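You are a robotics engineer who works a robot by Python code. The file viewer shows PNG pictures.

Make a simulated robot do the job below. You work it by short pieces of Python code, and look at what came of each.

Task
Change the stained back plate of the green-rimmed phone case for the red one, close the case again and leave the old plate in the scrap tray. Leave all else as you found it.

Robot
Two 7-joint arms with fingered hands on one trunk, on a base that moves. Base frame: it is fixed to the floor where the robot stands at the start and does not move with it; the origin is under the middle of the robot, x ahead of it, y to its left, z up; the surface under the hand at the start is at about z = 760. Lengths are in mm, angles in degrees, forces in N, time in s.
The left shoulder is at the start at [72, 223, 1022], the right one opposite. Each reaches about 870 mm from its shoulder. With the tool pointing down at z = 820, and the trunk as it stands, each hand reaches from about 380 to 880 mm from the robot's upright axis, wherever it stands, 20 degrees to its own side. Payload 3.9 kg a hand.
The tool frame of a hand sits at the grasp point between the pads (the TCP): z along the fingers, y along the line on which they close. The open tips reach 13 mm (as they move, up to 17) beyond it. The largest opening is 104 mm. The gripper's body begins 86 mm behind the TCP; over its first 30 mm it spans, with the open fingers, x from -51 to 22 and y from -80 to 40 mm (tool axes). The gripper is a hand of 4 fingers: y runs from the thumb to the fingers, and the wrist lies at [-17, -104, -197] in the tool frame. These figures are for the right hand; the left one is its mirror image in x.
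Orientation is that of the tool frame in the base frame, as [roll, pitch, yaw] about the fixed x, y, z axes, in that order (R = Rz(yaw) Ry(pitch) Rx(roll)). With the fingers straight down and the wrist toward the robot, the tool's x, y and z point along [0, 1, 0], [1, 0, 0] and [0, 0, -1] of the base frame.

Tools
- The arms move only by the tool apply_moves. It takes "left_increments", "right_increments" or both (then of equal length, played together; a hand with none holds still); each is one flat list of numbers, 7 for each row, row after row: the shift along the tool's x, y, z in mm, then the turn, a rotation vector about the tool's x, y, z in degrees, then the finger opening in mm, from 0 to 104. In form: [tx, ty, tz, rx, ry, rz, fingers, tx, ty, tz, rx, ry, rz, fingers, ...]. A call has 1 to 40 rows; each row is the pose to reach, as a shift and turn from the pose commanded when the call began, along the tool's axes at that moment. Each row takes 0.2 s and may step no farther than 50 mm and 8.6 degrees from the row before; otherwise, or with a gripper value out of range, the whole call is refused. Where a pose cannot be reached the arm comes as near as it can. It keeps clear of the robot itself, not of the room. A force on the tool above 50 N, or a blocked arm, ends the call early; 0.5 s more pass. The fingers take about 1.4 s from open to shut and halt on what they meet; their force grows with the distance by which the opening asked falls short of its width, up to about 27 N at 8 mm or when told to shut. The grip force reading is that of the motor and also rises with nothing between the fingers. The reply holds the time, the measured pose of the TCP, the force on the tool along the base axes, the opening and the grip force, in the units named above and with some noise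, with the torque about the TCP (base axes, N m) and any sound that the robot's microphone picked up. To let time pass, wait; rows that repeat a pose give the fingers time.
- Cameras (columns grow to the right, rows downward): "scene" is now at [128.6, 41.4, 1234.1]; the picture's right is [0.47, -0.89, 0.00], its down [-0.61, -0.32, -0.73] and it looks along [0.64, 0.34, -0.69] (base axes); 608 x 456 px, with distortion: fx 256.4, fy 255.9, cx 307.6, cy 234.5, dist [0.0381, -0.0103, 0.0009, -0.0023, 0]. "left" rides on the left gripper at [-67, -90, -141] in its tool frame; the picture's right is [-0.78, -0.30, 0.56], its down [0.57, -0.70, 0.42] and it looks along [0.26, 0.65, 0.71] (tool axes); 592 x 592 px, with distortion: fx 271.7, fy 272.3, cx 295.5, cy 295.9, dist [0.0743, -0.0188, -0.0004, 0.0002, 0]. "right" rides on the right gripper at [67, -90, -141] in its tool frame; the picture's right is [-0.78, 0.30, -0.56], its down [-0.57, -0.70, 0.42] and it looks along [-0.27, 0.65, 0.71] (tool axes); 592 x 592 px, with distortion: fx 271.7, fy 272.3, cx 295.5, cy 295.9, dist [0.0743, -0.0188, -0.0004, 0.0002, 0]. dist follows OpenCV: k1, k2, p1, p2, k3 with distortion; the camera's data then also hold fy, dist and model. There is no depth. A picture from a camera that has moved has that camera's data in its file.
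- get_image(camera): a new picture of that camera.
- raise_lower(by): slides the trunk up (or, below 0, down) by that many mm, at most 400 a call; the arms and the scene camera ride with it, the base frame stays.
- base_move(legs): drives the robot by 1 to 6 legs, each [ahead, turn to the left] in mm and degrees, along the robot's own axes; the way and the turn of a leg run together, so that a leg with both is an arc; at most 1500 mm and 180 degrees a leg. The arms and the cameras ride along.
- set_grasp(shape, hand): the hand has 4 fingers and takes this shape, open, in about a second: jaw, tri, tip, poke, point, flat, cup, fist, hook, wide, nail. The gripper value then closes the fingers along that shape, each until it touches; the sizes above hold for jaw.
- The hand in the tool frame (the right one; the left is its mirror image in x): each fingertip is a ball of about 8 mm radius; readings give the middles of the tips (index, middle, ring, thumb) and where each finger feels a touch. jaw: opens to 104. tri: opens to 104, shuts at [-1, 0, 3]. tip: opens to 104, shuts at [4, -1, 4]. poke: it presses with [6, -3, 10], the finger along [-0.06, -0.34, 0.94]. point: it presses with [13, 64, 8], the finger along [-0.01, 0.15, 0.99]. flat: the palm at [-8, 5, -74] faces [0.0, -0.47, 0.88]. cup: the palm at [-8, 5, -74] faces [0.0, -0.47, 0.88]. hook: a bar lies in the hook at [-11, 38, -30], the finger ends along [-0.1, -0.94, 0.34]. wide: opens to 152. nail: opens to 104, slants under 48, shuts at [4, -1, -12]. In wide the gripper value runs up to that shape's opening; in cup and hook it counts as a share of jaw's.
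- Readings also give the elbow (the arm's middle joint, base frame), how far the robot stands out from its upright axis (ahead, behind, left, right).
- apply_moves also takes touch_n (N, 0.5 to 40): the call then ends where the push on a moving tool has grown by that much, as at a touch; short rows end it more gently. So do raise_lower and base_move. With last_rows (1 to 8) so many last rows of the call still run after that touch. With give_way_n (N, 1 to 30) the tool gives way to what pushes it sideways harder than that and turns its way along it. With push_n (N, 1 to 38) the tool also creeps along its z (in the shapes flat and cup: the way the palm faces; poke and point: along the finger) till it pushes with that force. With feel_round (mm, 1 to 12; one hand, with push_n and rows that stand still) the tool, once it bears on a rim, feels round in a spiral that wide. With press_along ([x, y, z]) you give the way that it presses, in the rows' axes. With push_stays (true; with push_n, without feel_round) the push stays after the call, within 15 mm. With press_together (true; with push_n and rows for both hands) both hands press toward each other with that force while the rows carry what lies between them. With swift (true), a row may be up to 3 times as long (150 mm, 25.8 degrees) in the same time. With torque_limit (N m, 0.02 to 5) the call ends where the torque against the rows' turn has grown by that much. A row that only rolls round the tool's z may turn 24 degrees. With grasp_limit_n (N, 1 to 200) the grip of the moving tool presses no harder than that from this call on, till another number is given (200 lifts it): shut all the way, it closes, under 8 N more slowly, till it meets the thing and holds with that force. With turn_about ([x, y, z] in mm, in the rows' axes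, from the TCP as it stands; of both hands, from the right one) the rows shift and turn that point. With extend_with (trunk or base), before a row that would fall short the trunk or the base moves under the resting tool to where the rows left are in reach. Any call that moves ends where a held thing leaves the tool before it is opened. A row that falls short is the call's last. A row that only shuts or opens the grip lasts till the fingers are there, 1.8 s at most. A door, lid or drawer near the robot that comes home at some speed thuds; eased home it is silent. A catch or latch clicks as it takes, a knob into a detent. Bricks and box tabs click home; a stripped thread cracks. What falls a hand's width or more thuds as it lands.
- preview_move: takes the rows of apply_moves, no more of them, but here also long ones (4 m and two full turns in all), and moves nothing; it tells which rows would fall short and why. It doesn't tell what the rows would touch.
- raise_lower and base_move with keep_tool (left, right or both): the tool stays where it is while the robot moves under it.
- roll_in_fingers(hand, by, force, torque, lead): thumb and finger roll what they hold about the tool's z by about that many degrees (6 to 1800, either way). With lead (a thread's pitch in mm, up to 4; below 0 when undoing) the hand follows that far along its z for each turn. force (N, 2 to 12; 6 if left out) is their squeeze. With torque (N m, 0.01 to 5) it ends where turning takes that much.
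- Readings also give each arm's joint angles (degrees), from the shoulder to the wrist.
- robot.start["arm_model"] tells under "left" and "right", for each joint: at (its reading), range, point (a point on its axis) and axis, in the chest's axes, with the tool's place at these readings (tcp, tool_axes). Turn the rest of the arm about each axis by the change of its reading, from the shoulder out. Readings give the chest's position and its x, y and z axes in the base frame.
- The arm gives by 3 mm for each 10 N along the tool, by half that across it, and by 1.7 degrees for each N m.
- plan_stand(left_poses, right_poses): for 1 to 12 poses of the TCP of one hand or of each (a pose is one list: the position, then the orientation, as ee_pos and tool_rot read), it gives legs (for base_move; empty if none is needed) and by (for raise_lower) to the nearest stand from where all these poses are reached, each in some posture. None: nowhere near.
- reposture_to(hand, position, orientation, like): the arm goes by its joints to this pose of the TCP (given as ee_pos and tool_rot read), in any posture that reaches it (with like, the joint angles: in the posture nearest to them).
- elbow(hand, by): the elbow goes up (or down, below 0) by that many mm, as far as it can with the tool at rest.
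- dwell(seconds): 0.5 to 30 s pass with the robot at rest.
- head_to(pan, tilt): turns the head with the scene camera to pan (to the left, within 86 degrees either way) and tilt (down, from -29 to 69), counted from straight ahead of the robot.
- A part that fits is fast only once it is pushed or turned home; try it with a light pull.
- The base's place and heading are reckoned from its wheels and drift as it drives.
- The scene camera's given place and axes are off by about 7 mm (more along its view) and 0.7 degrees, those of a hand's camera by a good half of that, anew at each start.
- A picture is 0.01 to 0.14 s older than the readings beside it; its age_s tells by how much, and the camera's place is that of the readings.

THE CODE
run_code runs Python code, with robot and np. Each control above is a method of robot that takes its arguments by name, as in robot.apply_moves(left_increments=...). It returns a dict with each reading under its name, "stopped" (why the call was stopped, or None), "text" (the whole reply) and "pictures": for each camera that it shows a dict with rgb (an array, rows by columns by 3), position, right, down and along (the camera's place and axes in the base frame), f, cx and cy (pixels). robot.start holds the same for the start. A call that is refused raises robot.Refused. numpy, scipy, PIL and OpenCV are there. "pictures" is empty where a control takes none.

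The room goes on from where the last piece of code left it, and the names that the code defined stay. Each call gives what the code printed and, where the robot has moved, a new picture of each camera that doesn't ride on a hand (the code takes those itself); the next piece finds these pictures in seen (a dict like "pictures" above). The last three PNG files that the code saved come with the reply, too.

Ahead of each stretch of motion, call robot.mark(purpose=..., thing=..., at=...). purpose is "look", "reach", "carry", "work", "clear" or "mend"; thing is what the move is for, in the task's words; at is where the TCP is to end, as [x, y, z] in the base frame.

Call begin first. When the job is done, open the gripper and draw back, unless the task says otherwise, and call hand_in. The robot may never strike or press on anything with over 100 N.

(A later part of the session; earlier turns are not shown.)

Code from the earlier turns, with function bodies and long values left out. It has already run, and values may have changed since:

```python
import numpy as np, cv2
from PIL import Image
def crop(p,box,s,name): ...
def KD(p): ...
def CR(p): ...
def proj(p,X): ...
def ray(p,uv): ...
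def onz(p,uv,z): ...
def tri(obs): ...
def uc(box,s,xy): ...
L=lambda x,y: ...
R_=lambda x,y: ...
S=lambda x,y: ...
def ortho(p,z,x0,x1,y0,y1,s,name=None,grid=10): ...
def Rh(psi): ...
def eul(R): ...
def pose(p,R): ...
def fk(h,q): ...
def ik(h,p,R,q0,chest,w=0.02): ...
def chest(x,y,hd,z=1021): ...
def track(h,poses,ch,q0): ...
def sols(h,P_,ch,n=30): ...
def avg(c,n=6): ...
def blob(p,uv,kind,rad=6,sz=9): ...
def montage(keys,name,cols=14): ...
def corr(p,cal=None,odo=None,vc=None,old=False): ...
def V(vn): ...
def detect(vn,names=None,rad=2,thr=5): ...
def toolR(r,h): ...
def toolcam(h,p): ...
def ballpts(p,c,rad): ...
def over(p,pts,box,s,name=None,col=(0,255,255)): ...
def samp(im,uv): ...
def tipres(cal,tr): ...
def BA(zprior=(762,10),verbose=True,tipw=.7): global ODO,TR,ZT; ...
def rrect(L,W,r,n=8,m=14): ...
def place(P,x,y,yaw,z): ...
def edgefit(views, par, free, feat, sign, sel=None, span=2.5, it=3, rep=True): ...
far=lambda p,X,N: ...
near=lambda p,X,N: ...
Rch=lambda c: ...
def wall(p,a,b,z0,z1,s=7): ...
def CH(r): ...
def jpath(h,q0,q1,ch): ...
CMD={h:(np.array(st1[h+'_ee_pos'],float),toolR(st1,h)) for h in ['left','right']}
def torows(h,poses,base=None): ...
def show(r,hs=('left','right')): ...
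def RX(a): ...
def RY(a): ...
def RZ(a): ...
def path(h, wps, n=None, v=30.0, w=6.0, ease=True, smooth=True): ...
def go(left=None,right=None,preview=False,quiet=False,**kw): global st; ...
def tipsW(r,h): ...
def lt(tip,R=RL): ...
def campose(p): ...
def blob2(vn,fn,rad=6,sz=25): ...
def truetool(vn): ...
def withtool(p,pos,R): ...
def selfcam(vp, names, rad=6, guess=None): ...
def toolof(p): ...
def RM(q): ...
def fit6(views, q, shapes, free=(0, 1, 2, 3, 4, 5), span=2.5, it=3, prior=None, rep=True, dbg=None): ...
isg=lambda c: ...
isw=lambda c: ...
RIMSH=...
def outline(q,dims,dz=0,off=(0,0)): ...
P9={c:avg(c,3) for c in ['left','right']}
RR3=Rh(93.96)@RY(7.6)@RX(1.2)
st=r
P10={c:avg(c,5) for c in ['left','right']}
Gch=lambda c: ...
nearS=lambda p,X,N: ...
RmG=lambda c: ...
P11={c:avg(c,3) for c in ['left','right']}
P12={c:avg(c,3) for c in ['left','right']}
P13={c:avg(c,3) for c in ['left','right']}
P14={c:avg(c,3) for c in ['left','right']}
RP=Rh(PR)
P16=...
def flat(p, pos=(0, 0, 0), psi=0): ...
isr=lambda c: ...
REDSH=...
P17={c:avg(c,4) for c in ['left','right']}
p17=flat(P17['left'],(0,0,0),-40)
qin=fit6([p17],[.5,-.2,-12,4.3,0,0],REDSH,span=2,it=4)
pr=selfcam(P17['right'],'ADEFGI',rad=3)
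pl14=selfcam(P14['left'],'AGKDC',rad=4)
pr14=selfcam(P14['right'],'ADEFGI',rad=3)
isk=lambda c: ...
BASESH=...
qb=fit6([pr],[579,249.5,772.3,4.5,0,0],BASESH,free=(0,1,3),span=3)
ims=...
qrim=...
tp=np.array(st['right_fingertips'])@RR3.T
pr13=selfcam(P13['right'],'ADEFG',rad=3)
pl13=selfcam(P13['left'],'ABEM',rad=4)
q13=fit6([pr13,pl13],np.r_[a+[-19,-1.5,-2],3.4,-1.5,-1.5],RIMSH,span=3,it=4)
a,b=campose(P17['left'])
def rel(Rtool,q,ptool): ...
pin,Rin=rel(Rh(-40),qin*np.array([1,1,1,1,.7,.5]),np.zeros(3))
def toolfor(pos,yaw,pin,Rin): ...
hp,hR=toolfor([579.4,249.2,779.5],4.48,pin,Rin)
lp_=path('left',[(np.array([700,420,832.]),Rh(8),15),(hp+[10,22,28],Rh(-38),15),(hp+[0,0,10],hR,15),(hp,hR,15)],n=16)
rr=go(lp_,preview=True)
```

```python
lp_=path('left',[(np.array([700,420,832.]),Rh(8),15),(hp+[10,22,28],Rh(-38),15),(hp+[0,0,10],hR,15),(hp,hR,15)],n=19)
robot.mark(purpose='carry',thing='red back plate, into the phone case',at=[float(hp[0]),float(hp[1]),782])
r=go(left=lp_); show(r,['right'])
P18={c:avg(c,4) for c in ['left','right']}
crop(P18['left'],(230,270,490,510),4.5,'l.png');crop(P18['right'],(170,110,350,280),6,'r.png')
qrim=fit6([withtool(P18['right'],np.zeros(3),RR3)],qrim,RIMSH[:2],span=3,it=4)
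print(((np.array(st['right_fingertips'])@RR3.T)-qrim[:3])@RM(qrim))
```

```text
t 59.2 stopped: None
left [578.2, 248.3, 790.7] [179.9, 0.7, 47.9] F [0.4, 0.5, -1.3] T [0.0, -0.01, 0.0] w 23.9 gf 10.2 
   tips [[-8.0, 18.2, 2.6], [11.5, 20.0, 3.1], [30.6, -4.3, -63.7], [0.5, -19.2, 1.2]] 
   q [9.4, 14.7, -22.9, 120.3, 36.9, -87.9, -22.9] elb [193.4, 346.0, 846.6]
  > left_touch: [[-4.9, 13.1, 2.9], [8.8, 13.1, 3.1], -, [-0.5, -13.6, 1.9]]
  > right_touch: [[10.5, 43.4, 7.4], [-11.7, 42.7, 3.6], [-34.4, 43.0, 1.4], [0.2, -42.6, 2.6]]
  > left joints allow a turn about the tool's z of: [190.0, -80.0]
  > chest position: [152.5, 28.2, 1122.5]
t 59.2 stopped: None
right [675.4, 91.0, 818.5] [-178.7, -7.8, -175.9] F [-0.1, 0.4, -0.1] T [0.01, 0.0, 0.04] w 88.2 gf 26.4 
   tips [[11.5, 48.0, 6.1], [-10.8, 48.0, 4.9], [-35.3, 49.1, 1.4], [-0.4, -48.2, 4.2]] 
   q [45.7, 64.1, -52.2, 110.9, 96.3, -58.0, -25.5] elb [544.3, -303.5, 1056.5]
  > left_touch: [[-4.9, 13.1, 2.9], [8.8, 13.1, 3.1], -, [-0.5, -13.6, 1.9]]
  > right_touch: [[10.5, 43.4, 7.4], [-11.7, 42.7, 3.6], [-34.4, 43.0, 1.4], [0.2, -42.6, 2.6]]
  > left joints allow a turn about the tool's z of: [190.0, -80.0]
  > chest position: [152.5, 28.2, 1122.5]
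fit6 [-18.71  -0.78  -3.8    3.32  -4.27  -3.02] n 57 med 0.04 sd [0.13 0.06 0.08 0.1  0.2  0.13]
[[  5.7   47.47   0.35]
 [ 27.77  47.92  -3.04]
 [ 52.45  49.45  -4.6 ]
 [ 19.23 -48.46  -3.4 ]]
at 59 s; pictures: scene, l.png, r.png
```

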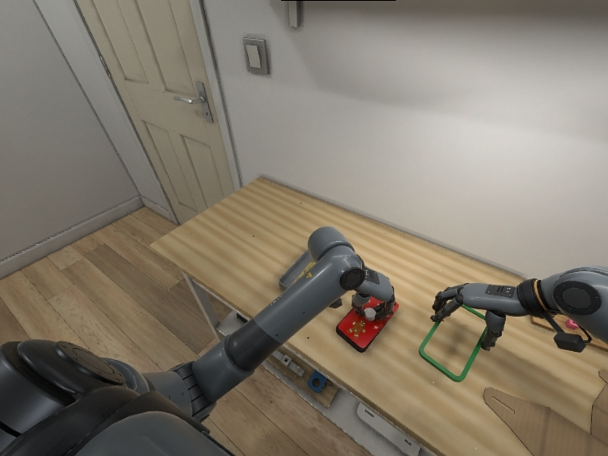

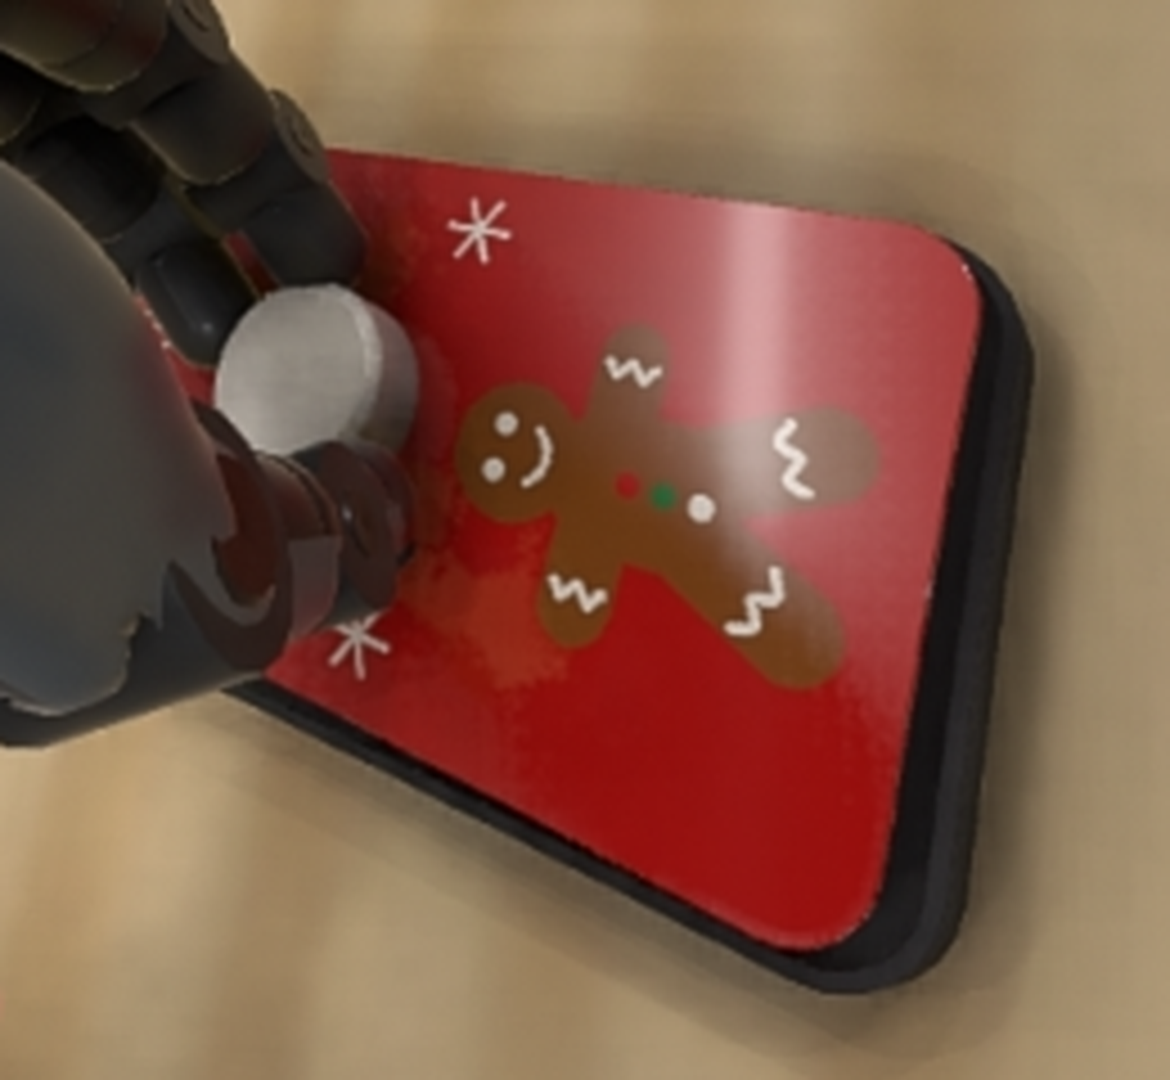

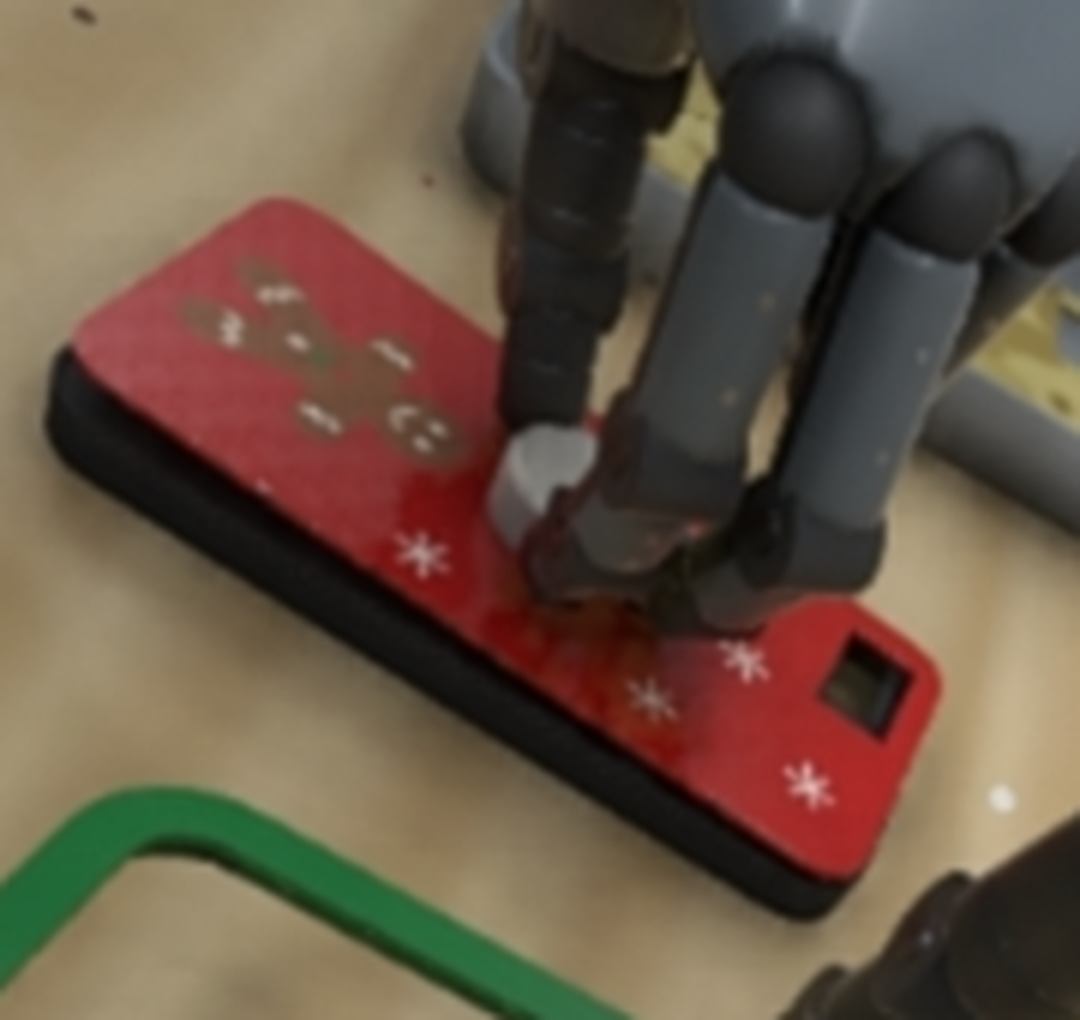

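```python
pl12=selfcam(P12['left'],'BEFGM',rad=5); pr12=selfcam(P12['right'],'DEFG',rad=3)
pl18=selfcam(P18['left'],'BEFGM',rad=5); pr18=selfcam(P18['right'],'DEFG',rad=3)
isy=lambda c:(c[...,1]>95)&(c[...,1]>.8*c[...,0])
OLDSH=[dict(dims=(154.9,75.0,10.4),feat=Rch,sign=1,chk=lambda i,o:isy(i)&(o[...,0]<.8*i[...,0]),m=24)]
print('old'); qo=fit6([pl12,pr12],[579.3,249.2,771.8,4.5,0,0],OLDSH,free=(0,1,2,3),span=1.5)
for v in (pl12,pr12): fit6([v],qo,OLDSH,free=(0,1,3),span=1.5)
BS=[dict(dims=(159.8,80,12.6),dz=-10.8,feat=Rch,sign=-1,sel=lambda p,X,N:((X-p['position'])*N).sum(1)<-15,chk=lambda i,o:isk(i)&(o[...,0]>50),m=24)]
print('base12'); [fit6([v],[579.3,249.2,771.8,4.5,0,0],BS,free=(0,1,3),span=2) for v in (pl12,pr12)]
print('base18'); [fit6([v],[579.3,249.2,771.8,4.5,0,0],BS,free=(0,1,3),span=2) for v in (pl18,pr18)]
isr=lambda c:(c[...,0]>1.7*c[...,1])&(c[...,0]>70)
RS=[dict(dims=(154.9,75.0,10.4),feat=lambda c:c[...,0]-c[...,1],sign=1,sel=lambda p,X,N:((X-p['position'])*N).sum(1)>0,chk=lambda i,o:isr(i)&~isr(o),m=24),
    dict(dims=(154.9,75.0,10.4),dz=-.6,feat=Rch,sign=1,sel=near,chk=lambda i,o:(i[...,0]>90)&isk(o),m=24),REDSH[1],REDSH[2]]
print('red'); q18=fit6([pl18,pr18],[579.4,248.5,779.5,4.5,0,0],RS,span=2.5,it=4)
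for v in (pl18,pr18): fit6([v],q18,RS,free=(0,1,3),span=2)
pts=np.vstack([outline(q18,RS[0]['dims']),outline(q18,(28,28,14),10.6),outline(np.r_[579.3,249.2,771.8,4.5,0,0],BS[0]['dims'],-10.8)])
over(pl18,pts,(230,270,490,510),4.5,'l.png'); over(pr18,pts,(170,110,350,280),6,'r.png'); print(toolof(pl18)[0],eul(toolof(pl18)[1]),toolof(pl12)[0])
```

```text
selfcam left [-1.12  0.69 -0.42  0.02  0.04  0.  ] [('B', 0.2), ('E', 0.1), ('M', 0.0)]
selfcam right [ 0.65  0.35 -0.24 -0.   -0.01 -0.04] [('D', 0.2), ('E', 0.1), ('F', 0.1), ('G', 10.6)]
selfcam left [-0.28  0.19  0.37 -0.02  0.01 -0.02] [('B', 0.0), ('E', 0.1), ('M', 0.1)]
selfcam right [ 0.19  0.03  0.02 -0.   -0.01 -0.11] [('D', 0.2), ('E', 0.2), ('F', 0.4), ('G', 9.8)]
old
fit6 [578.79 249.34 771.84   4.7    0.     0.  ] n 176 med 0.08 sd [0.03 0.04 0.03 0.04]
fit6 [578.72 249.38 771.84   4.76   0.     0.  ] n 68 med 0.03 sd [0.04 0.06 0.07]
fit6 [578.84 249.31 771.84   4.69   0.     0.  ] n 108 med 0.10 sd [0.03 0.04 0.05]
base12
fit6 [578.96 249.34 771.8    4.53   0.     0.  ] n 29 med 0.02 sd [0.05 0.38 0.14]
fit6 [579.32 249.62 771.8    4.46   0.     0.  ] n 35 med 0.09 sd [0.2  0.04 0.07]
base18
fit6 [579.06 248.74 771.8    4.59   0.     0.  ] n 27 med 0.04 sd [0.07 0.87 0.15]
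fit6 [578.91 249.54 771.8    4.43   0.     0.  ] n 35 med 0.08 sd [0.13 0.05 0.07]
red
fit6 [580.41 246.99 778.02   2.96   1.02  -0.94] n 173 med 0.08 sd [0.03 0.05 0.05 0.06 0.04 0.06]
fit6 [580.47 246.99 778.02   2.95   1.02  -0.94] n 70 med 0.04 sd [0.04 0.06 0.08]
fit6 [580.36 246.95 778.02   3.     1.02  -0.94] n 103 med 0.11 sd [0.03 0.05 0.05]
[578.76 247.26 790.28] [179.94   0.68  47.76] [578.21 249.71 784.72]
at 59 s; pictures: l.png, r.png
```

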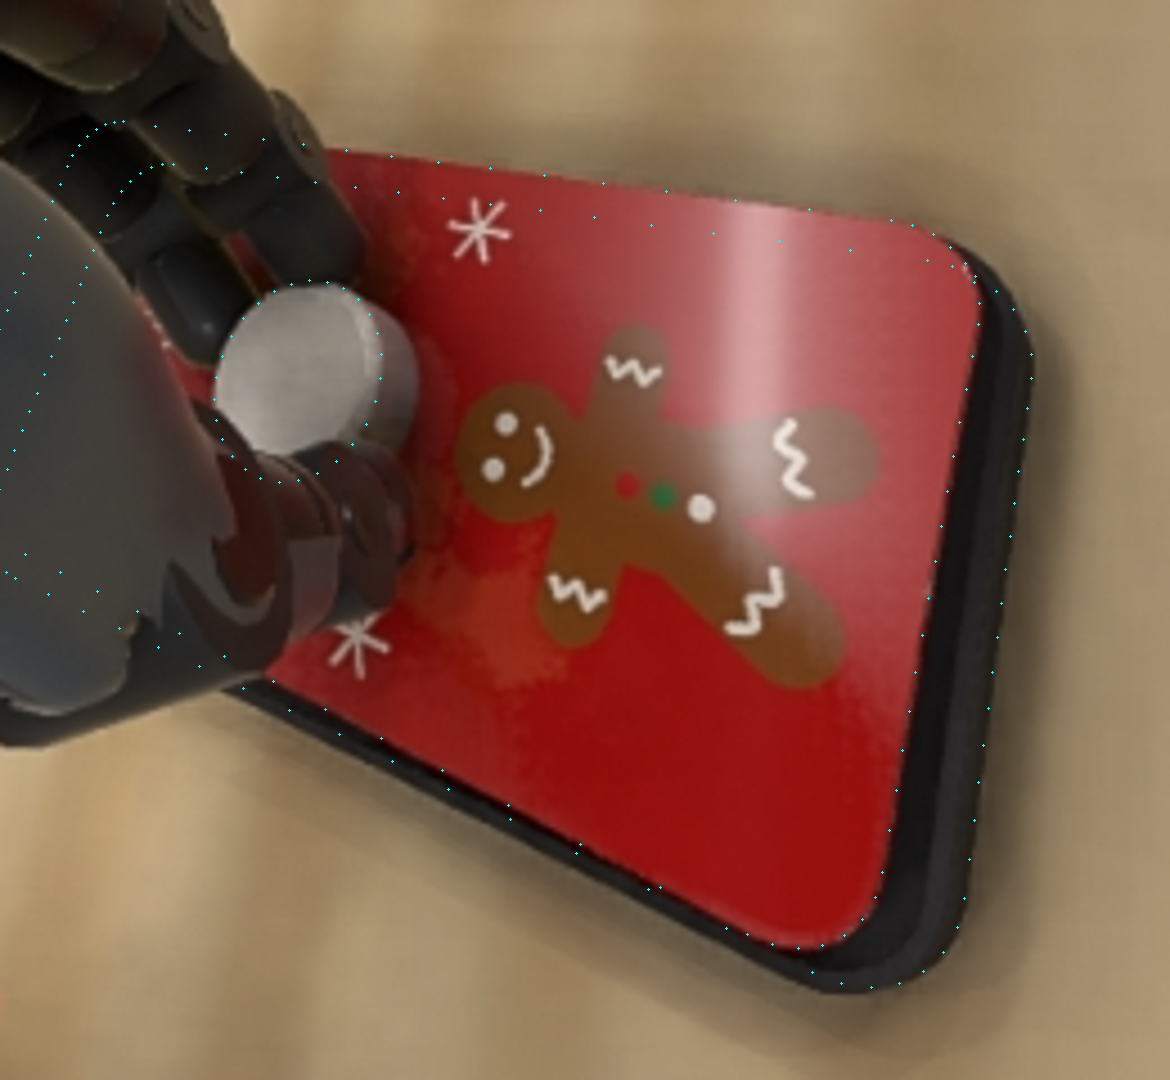

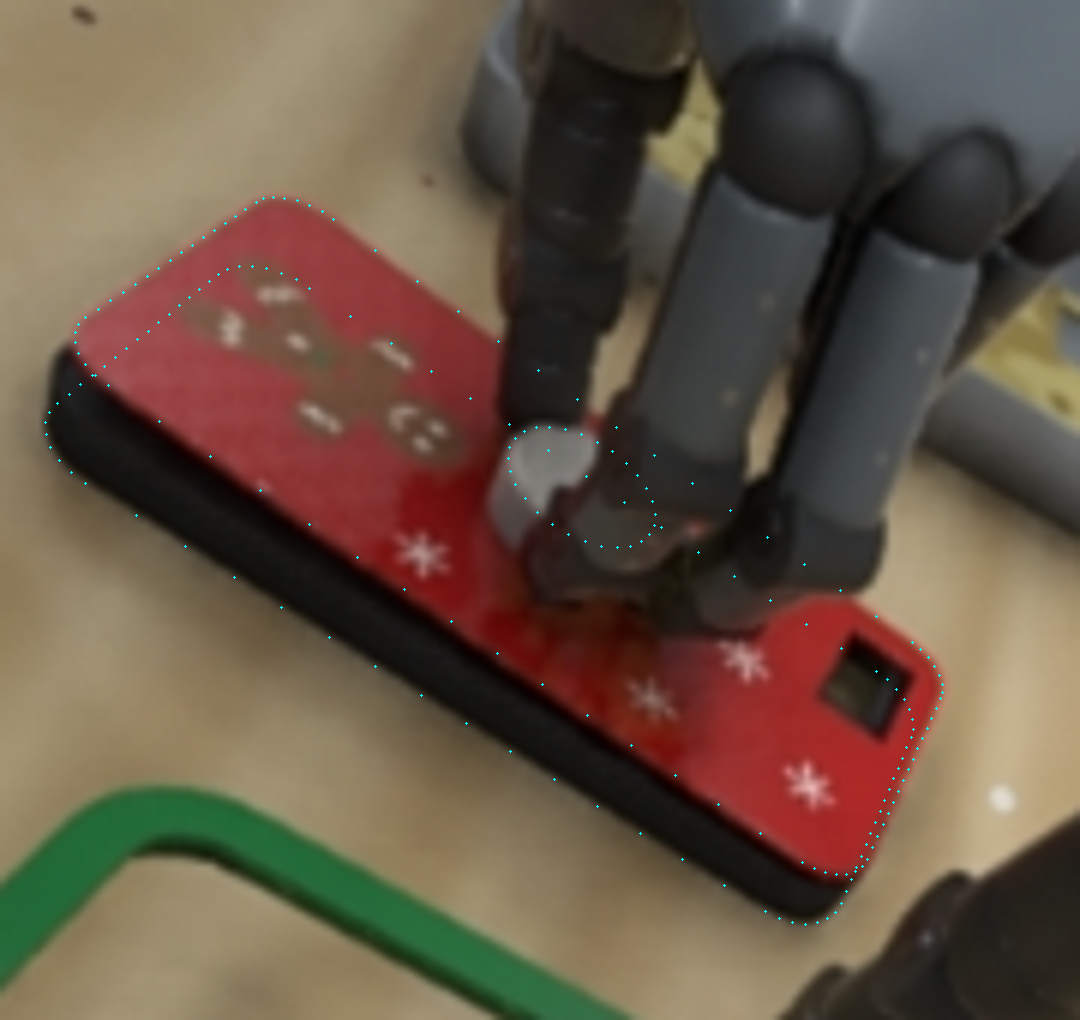

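```python
def align(h,q,tgt,ptool):
    # relative correction: object now at q (measured), tool truly at ptool; returns new commanded pose
    dR=RM(tgt)@RM(q).T; pnew=np.array(tgt[:3])+dR@(ptool-q[:3])
    return CMD[h][0]+(pnew-ptool),dR@CMD[h][1]
TG=np.array([579.1,249.25,774.3,4.52,0,0])
p,R=align('left',q18,TG,toolof(pl18)[0]); print(p-CMD['left'][0],eul(R))
r=go(left=path('left',[(p,R,15)],n=3))
P19={c:avg(c,4) for c in ['left','right']}
pl19=selfcam(P19['left'],'BEM',rad=5); pr19=selfcam(P19['right'],'DEF',rad=3)
q19=fit6([pl19,pr19],TG,RS,span=2,it=4)
[fit6([v],[579.3,249.2,771.8,4.5,0,0],BS,free=(0,1,3),span=2) for v in (pl19,pr19)]
pts=np.vstack([outline(q19,RS[0]['dims'])])
over(pl19,pts,(230,270,490,510),4.5,'l.png'); over(pr19,pts,(170,110,350,280),6,'r.png');
```

```text
[-1.51  2.   -3.74] [179.83  -0.66  49.5 ]
t 60.3 stopped: None
left [576.5, 249.5, 786.6] [180.0, -0.5, 49.5] F [0.5, 0.2, 0.5] T [0.03, 0.01, -0.02] w 23.9 gf 9.8 
   tips [[-8.0, 18.2, 2.6], [11.0, 18.7, 3.4], [30.6, -4.3, -63.7], [0.5, -19.2, 1.2]] 
   q [8.0, 14.9, -23.7, 121.3, 34.5, -86.5, -22.2] elb [185.7, 342.8, 841.9]
  > left_touch: [[-4.5, 12.9, 2.6], [9.2, 13.0, 3.5], -, [-0.1, -13.0, 1.7]]
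  > right_touch: [[10.8, 43.9, 7.2], [-10.1, 43.4, 4.0], [-34.6, 43.8, 1.1], [0.7, -42.3, 1.3]]
  > left joints allow a turn about the tool's z of: [200.0, -70.0]
  > chest position: [152.4, 28.1, 1122.5]
selfcam left [-0.82  0.17  0.6   0.   -0.01 -0.01] [('B', 0.2), ('E', 0.1), ('M', 0.0)]
selfcam right [-0.03  0.1  -0.05 -0.03 -0.02 -0.15] [('D', 0.2), ('E', 0.2), ('F', 0.2)]
fit6 [578.37 248.91 774.41   4.43   0.07  -0.38] n 152 med 0.07 sd [0.03 0.05 0.05 0.06 0.04 0.05]
fit6 [579.1  249.11 771.8    4.55   0.     0.  ] n 29 med 0.03 sd [0.05 0.39 0.14]
fit6 [579.15 249.42 771.8    4.42   0.     0.  ] n 35 med 0.07 sd [0.19 0.04 0.06]
at 60 s; pictures: scene, l.png, r.png
```

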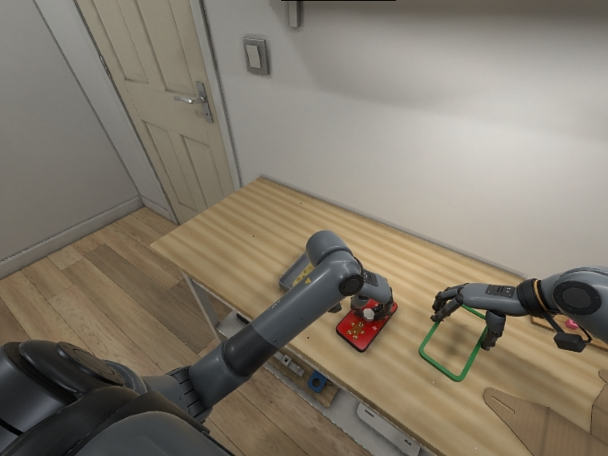

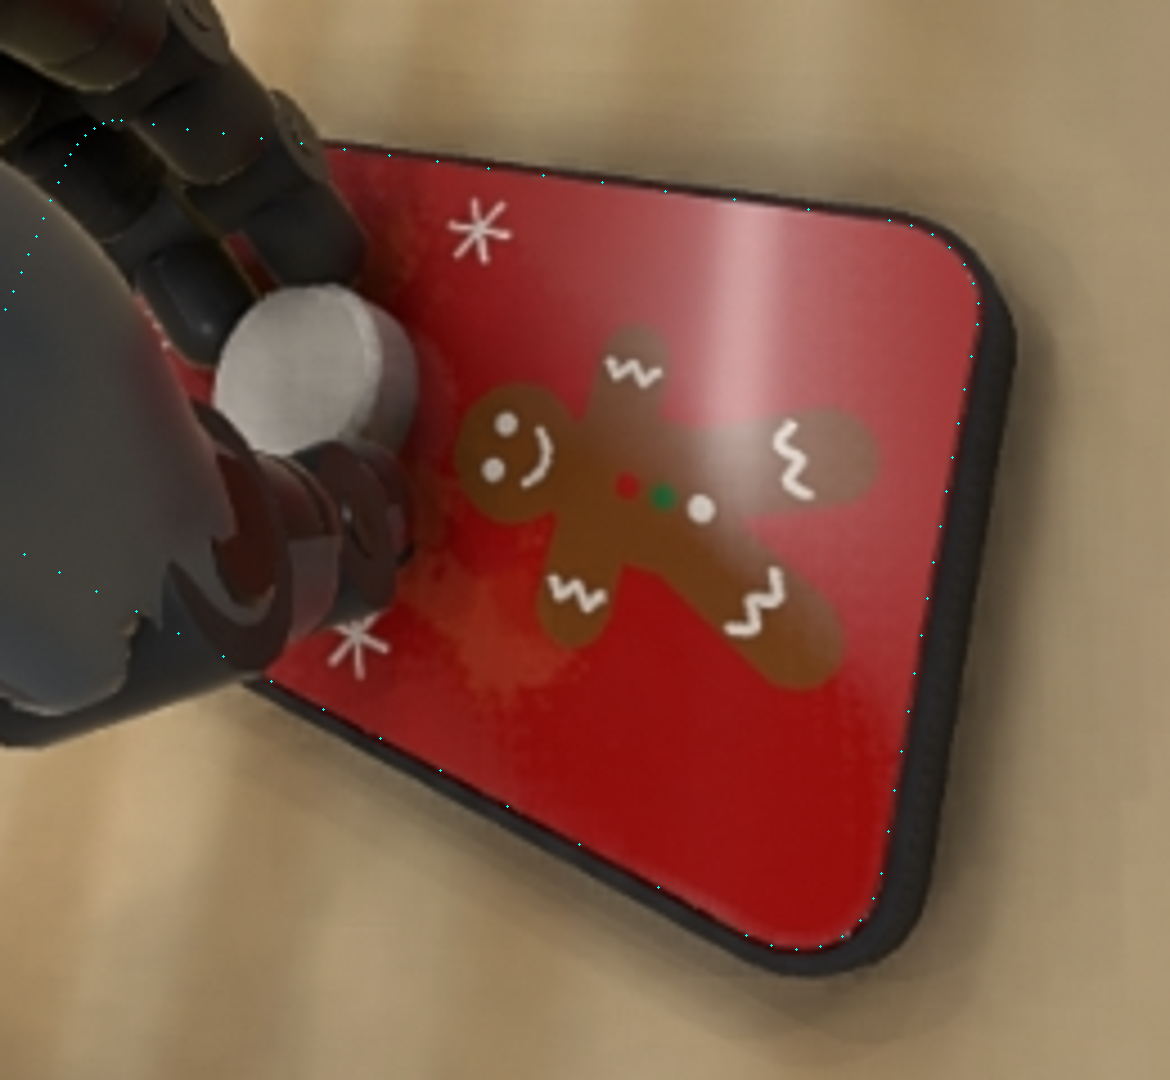

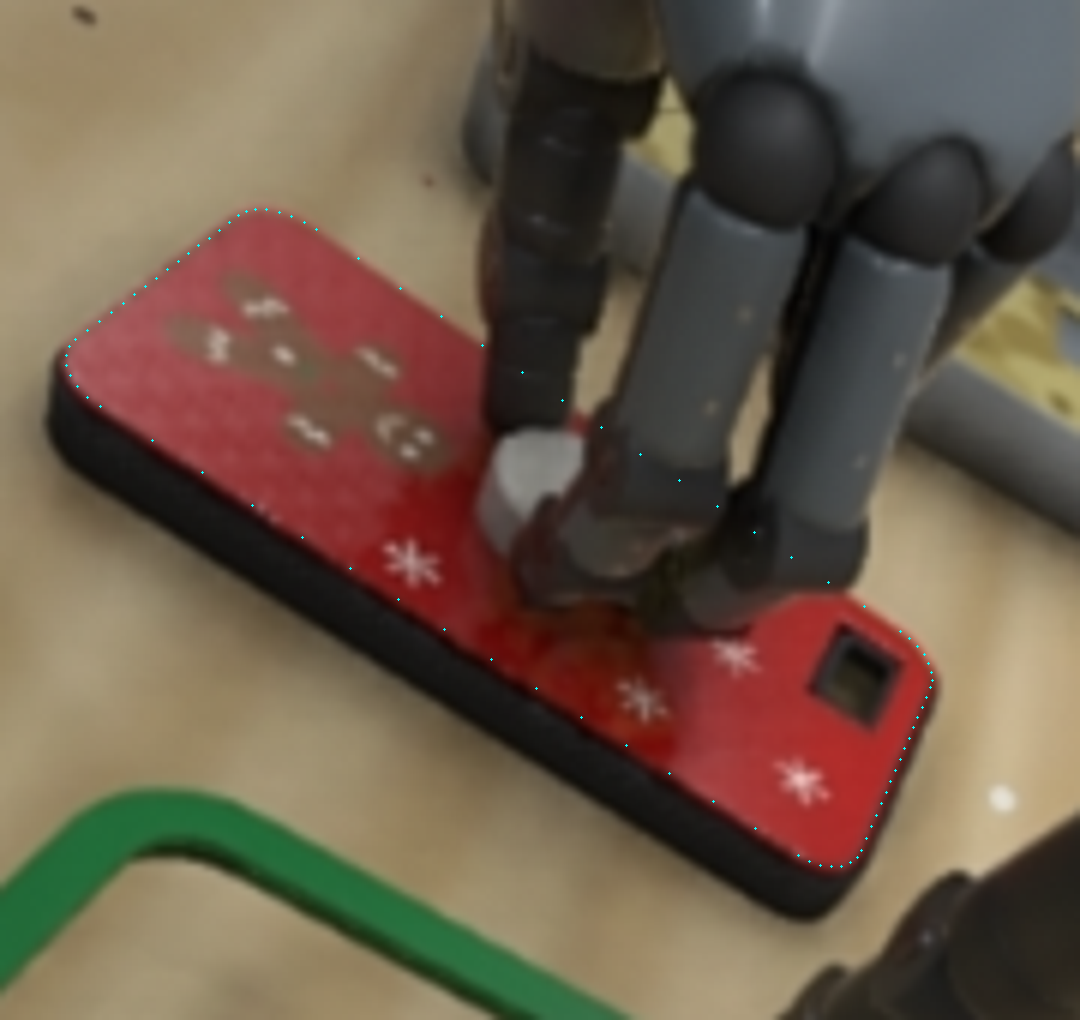

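```python
TG=np.array([579.1,249.25,773.9,4.52,0,0])
p,R=align('left',q19,TG,toolof(pl19)[0]); print(p-CMD['left'][0])
r=go(left=[(p,R,15),(p-[0,0,1.2],R,15),(p-[0,0,2.2],R,15),(p-[0,0,2.8],R,15)])
P20={c:avg(c,4) for c in ['left','right']}
pl20=selfcam(P20['left'],'BEM',rad=5); pr20=selfcam(P20['right'],'DEF',rad=3)
RS2=[dict(dims=(154.9,75.0,10.4),feat=Rch,sign=1,chk=lambda i,o:(i[...,0]>90)&(i[...,0]>1.4*i[...,1])&(o[...,0]<.85*i[...,0]),m=24),REDSH[1],REDSH[2]]
q20=fit6([pl20,pr20],TG-[0,0,2,0,0,0],RS2,span=1.6,it=4)
[fit6([v],[579.3,249.2,771.8,4.5,0,0],BS,free=(0,1,3),span=2) for v in (pl20,pr20)]
crop(P20['left'],(230,270,490,510),4.5,'l.png');crop(P20['right'],(170,110,350,280),6,'r.png')
qrim=fit6([withtool(P20['right'],np.zeros(3),RR3)],qrim,RIMSH[:2],span=3,it=4)
print(((np.array(st['right_fingertips'])@RR3.T)-qrim[:3])@RM(qrim))
```

```text
[ 0.72  0.26 -0.51]
t 61.6 stopped: None
left [576.9, 249.4, 784.5] [180.0, -1.0, 49.4] F [-0.4, -0.1, 0.5] T [-0.03, -0.01, 0.03] w 23.3 gf 10.1 
   tips [[-8.0, 18.2, 2.6], [11.1, 19.8, 3.3], [30.6, -4.3, -63.7], [0.4, -18.4, 2.2]] 
   q [7.4, 14.2, -23.6, 121.1, 33.5, -86.4, -23.2] elb [180.7, 339.8, 844.1]
  > left_touch: [[-6.4, 12.6, 2.8], [8.7, 12.9, 4.0], -, [-1.1, -13.0, 2.9]]
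  > right_touch: [-, [-13.1, 46.3, 7.8], [-32.6, 45.5, 0.4], [0.8, -39.5, 3.9]]
  > left joints allow a turn about the tool's z of: [200.0, -70.0]
  > chest position: [152.3, 28.2, 1122.6]
selfcam left [-0.82  0.51  1.11 -0.04  0.01 -0.02] [('B', 0.1), ('E', 0.1), ('M', 0.1)]
selfcam right [-0.35 -0.31  0.09 -0.04 -0.02 -0.22] [('D', 0.2), ('E', 0.3), ('F', 0.2)]
fit6 [577.82 249.38 771.38   5.56   0.35   0.02] n 175 med 0.12 sd [0.03 0.05 0.06 0.06 0.06 0.08]
fit6 [578.01 249.53 771.8    5.21   0.     0.  ] n 29 med 0.03 sd [0.05 0.39 0.14]
fit6 [577.92 249.54 771.8    4.98   0.     0.  ] n 35 med 0.12 sd [0.18 0.05 0.07]
fit6 [-18.73  -0.27  -4.33   3.33  -5.23  -3.6 ] n 54 med 0.04 sd [0.13 0.06 0.08 0.1  0.2  0.13]
[[  6.85  40.62  -0.82]
 [ 28.13  49.59  -1.4 ]
 [ 50.81  50.16  -3.98]
 [ 18.27 -45.21  -2.63]]
at 62 s; pictures: scene, l.png, r.png
```

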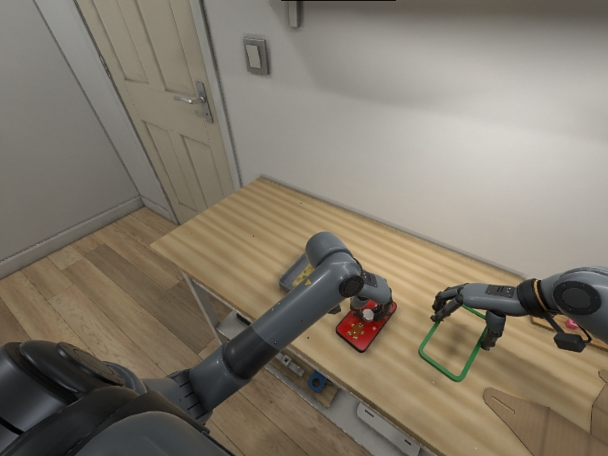

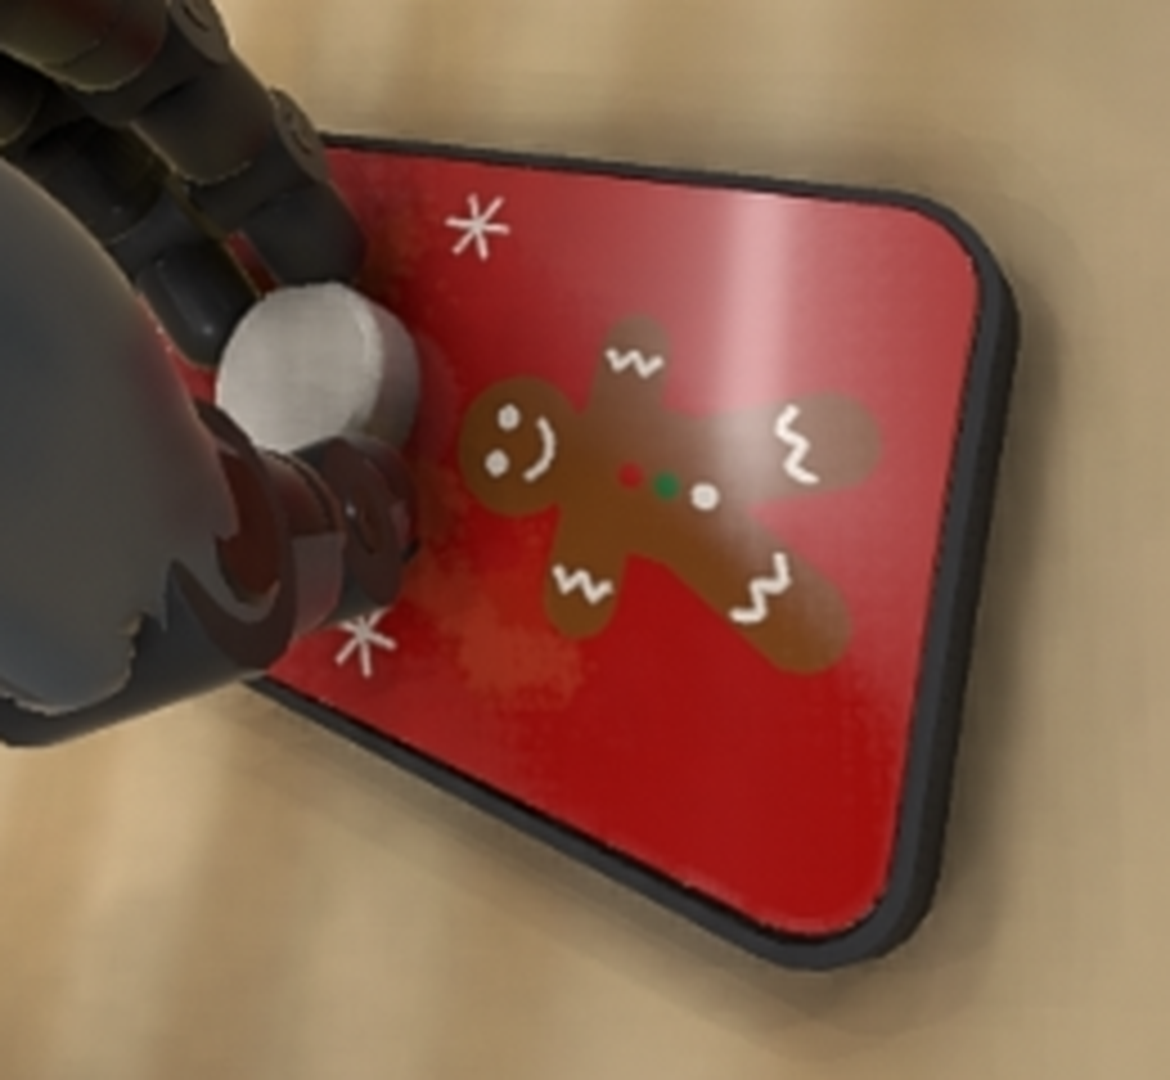

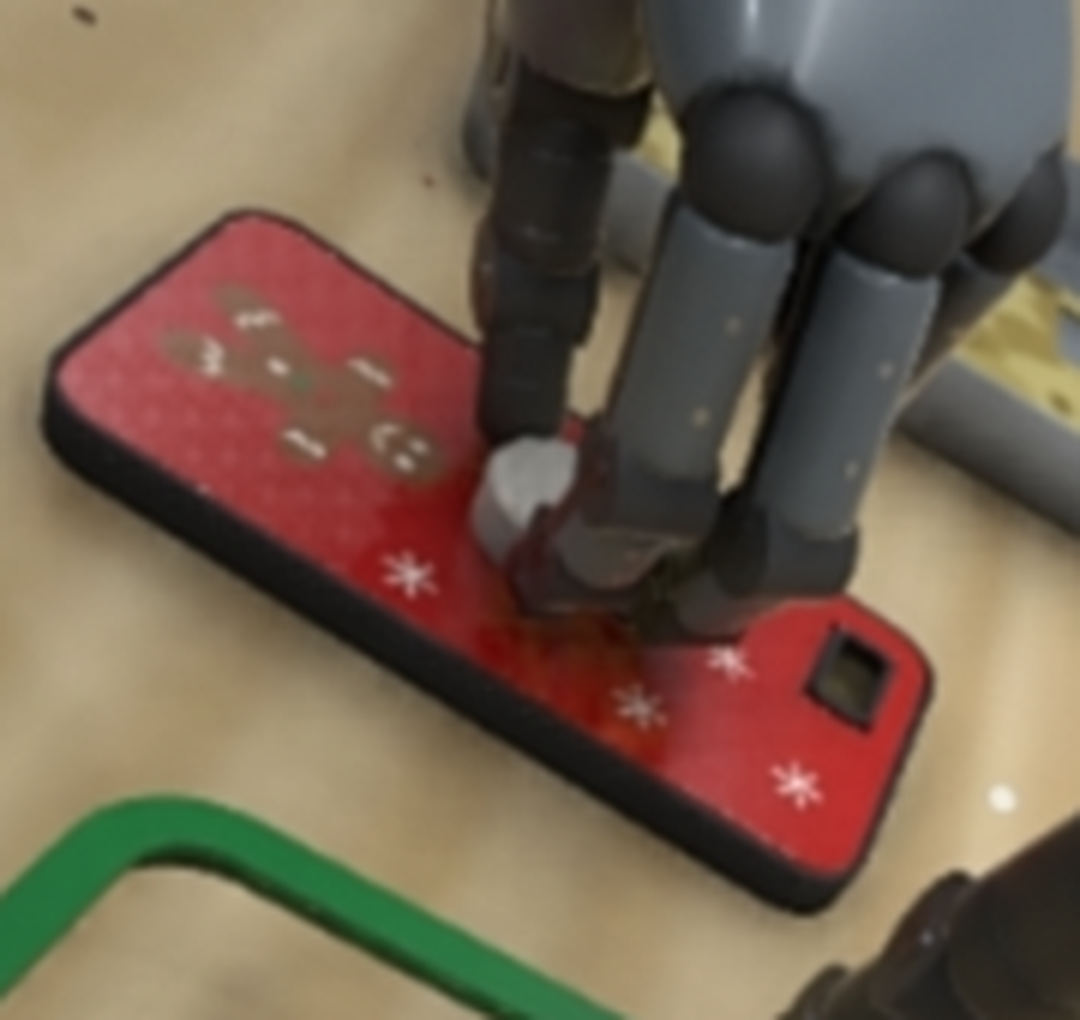

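```python
show(st,['right'])
P21={c:avg(c,1) for c in ['right','left','scene']}
crop(P21['right'],(90,200,410,480),3.5,'r.png'); crop(P21['left'],(170,0,440,250),4,'l.png'); crop(P21['scene'],(400,270,540,400),7,'s.png')
```

```text
t 61.6 stopped: None
right [675.3, 91.0, 818.6] [-178.7, -7.8, -175.9] F [-0.3, -0.2, -0.9] T [-0.01, -0.01, -0.01] w 87.5 gf 26.9 
   tips [[10.1, 41.6, 7.6], [-11.0, 50.2, 3.8], [-33.7, 50.3, 1.3], [0.7, -44.4, 3.5]] 
   q [45.7, 64.1, -52.2, 110.9, 96.3, -58.0, -25.5] elb [541.9, -307.2, 1055.3]
  > left_touch: [[-6.4, 12.6, 2.8], [8.7, 12.9, 4.0], -, [-1.1, -13.0, 2.9]]
  > right_touch: [-, [-13.1, 46.3, 7.8], [-32.6, 45.5, 0.4], [0.8, -39.5, 3.9]]
  > left joints allow a turn about the tool's z of: [200.0, -70.0]
  > chest position: [152.3, 28.2, 1122.6]
at 62 s; pictures: r.png, l.png, s.png
```

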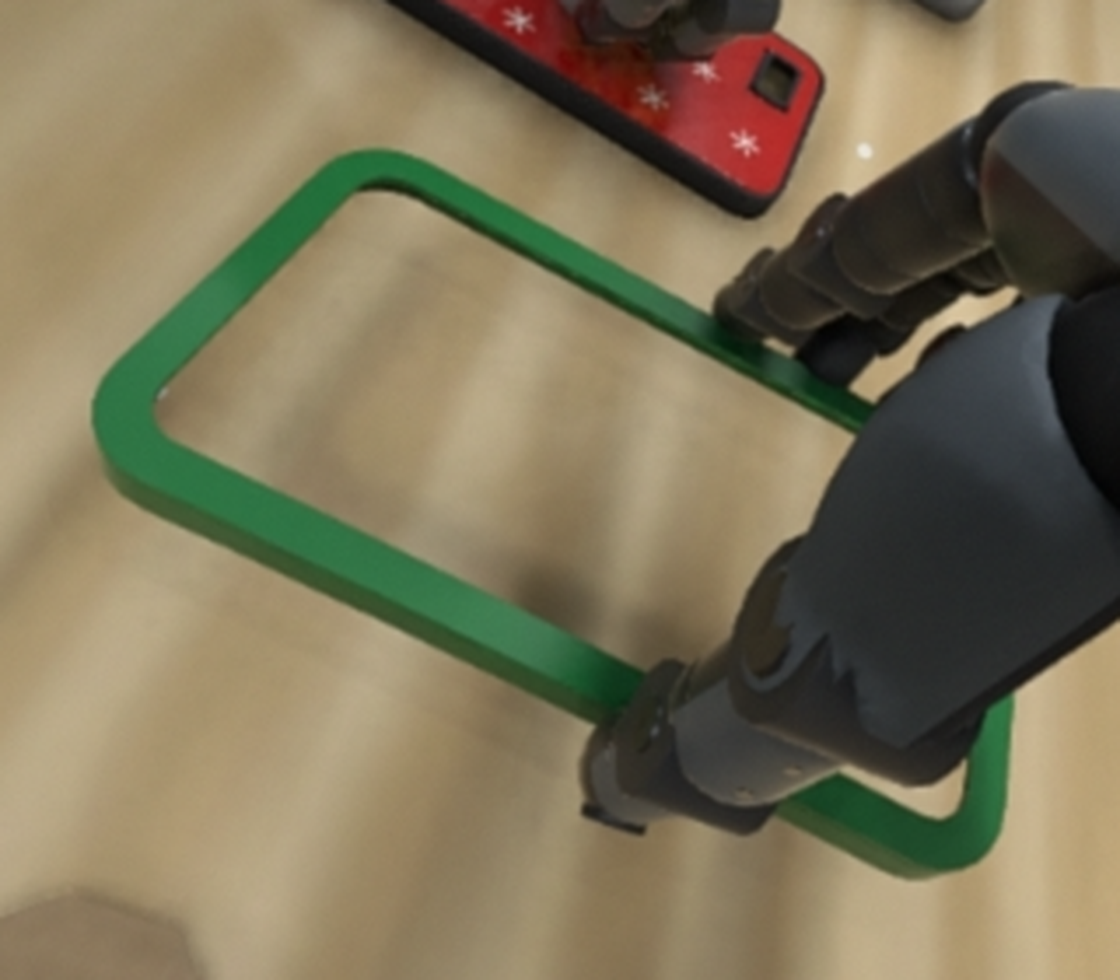

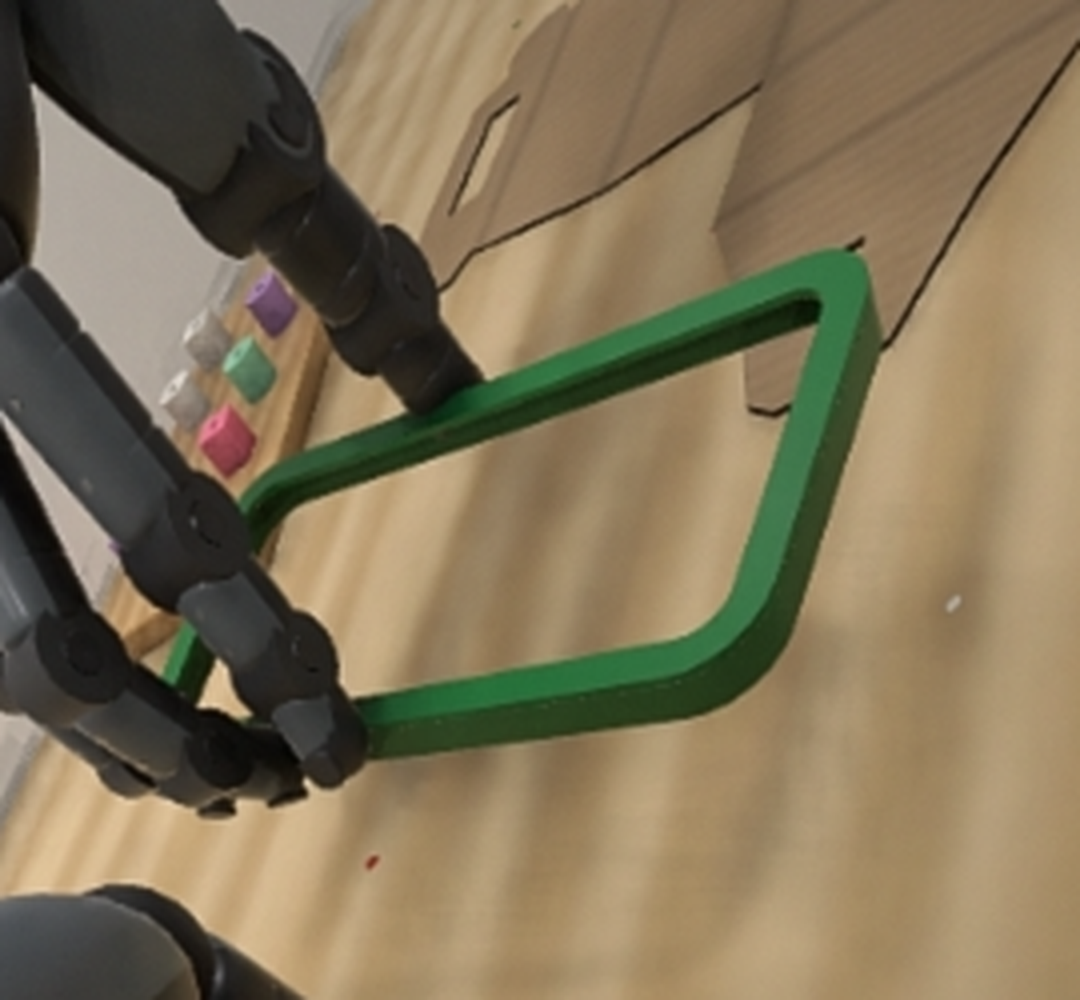

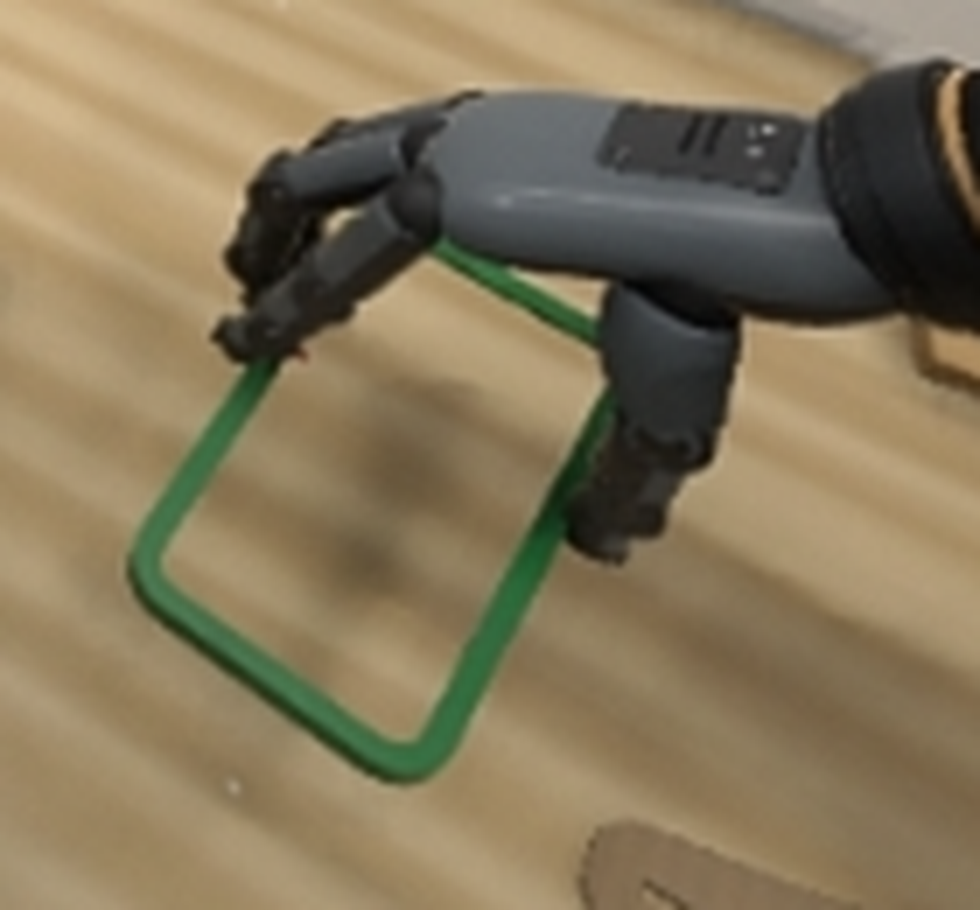

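```python
p0,R0=CMD['right']
robot.mark(purpose='mend',thing='green rim, slipping in the fingers: bring it down to the table',at=[675,90,789])
r=go(right=[(p0-[0,0,22],R0,70),(p0-[0,0,30],R0,70)],grasp_limit_n=8); show(r,['left'])
P22={c:avg(c,2) for c in ['right','left','scene']}
crop(P22['right'],(0,100,450,550),2.5,'r.png'); crop(P22['left'],(170,0,500,520),2.3,'l.png'); crop(P22['scene'],(320,250,560,420),5,'s.png')
```

```text
t 62.4 stopped: stopped in row 2 (right hand): the held thing left the tool; the commanded pose is now the measured one
right [675.1, 91.2, 818.8] [-178.7, -7.8, -175.9] F [0.5, 0.0, 0.0] T [0.03, 0.01, -0.01] w 68.1 gf 0.0 
   tips [[11.1, 42.8, 4.4], [-10.6, 42.9, 3.6], [-32.2, 43.0, -0.1], [-1.1, -42.5, 3.0]] 
   q [45.5, 64.0, -52.0, 110.9, 96.1, -58.1, -25.5] elb [542.7, -304.5, 1054.3]
  > left_touch: [[-6.5, 12.7, 2.7], [9.6, 12.4, 3.5], -, [-1.1, -12.9, 2.7]]
  > right joints allow a turn about the tool's z of: [170.0, -160.0]
  > chest position: [151.9, 28.2, 1122.5]
  > stopped in row 2 (right hand): the held thing left the tool; the commanded pose is now the measured one
t 62.4 stopped: stopped in row 2 (right hand): the held thing left the tool; the commanded pose is now the measured one
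left [576.7, 249.4, 784.5] [180.0, -1.0, 49.4] F [-0.4, -0.5, 0.9] T [0.02, 0.01, -0.04] w 23.3 gf 9.8 
   tips [[-8.0, 18.2, 2.6], [10.7, 17.7, 4.4], [30.6, -4.3, -63.7], [0.4, -18.4, 2.2]] 
   q [7.4, 14.2, -23.6, 121.1, 33.5, -86.3, -23.2] elb [180.7, 339.8, 844.1]
  > left_touch: [[-6.5, 12.7, 2.7], [9.6, 12.4, 3.5], -, [-1.1, -12.9, 2.7]]
  > right joints allow a turn about the tool's z of: [170.0, -160.0]
  > chest position: [151.9, 28.2, 1122.5]
  > stopped in row 2 (right hand): the held thing left the tool; the commanded pose is now the measured one
at 62 s; pictures: scene, r.png, l.png, s.png
```

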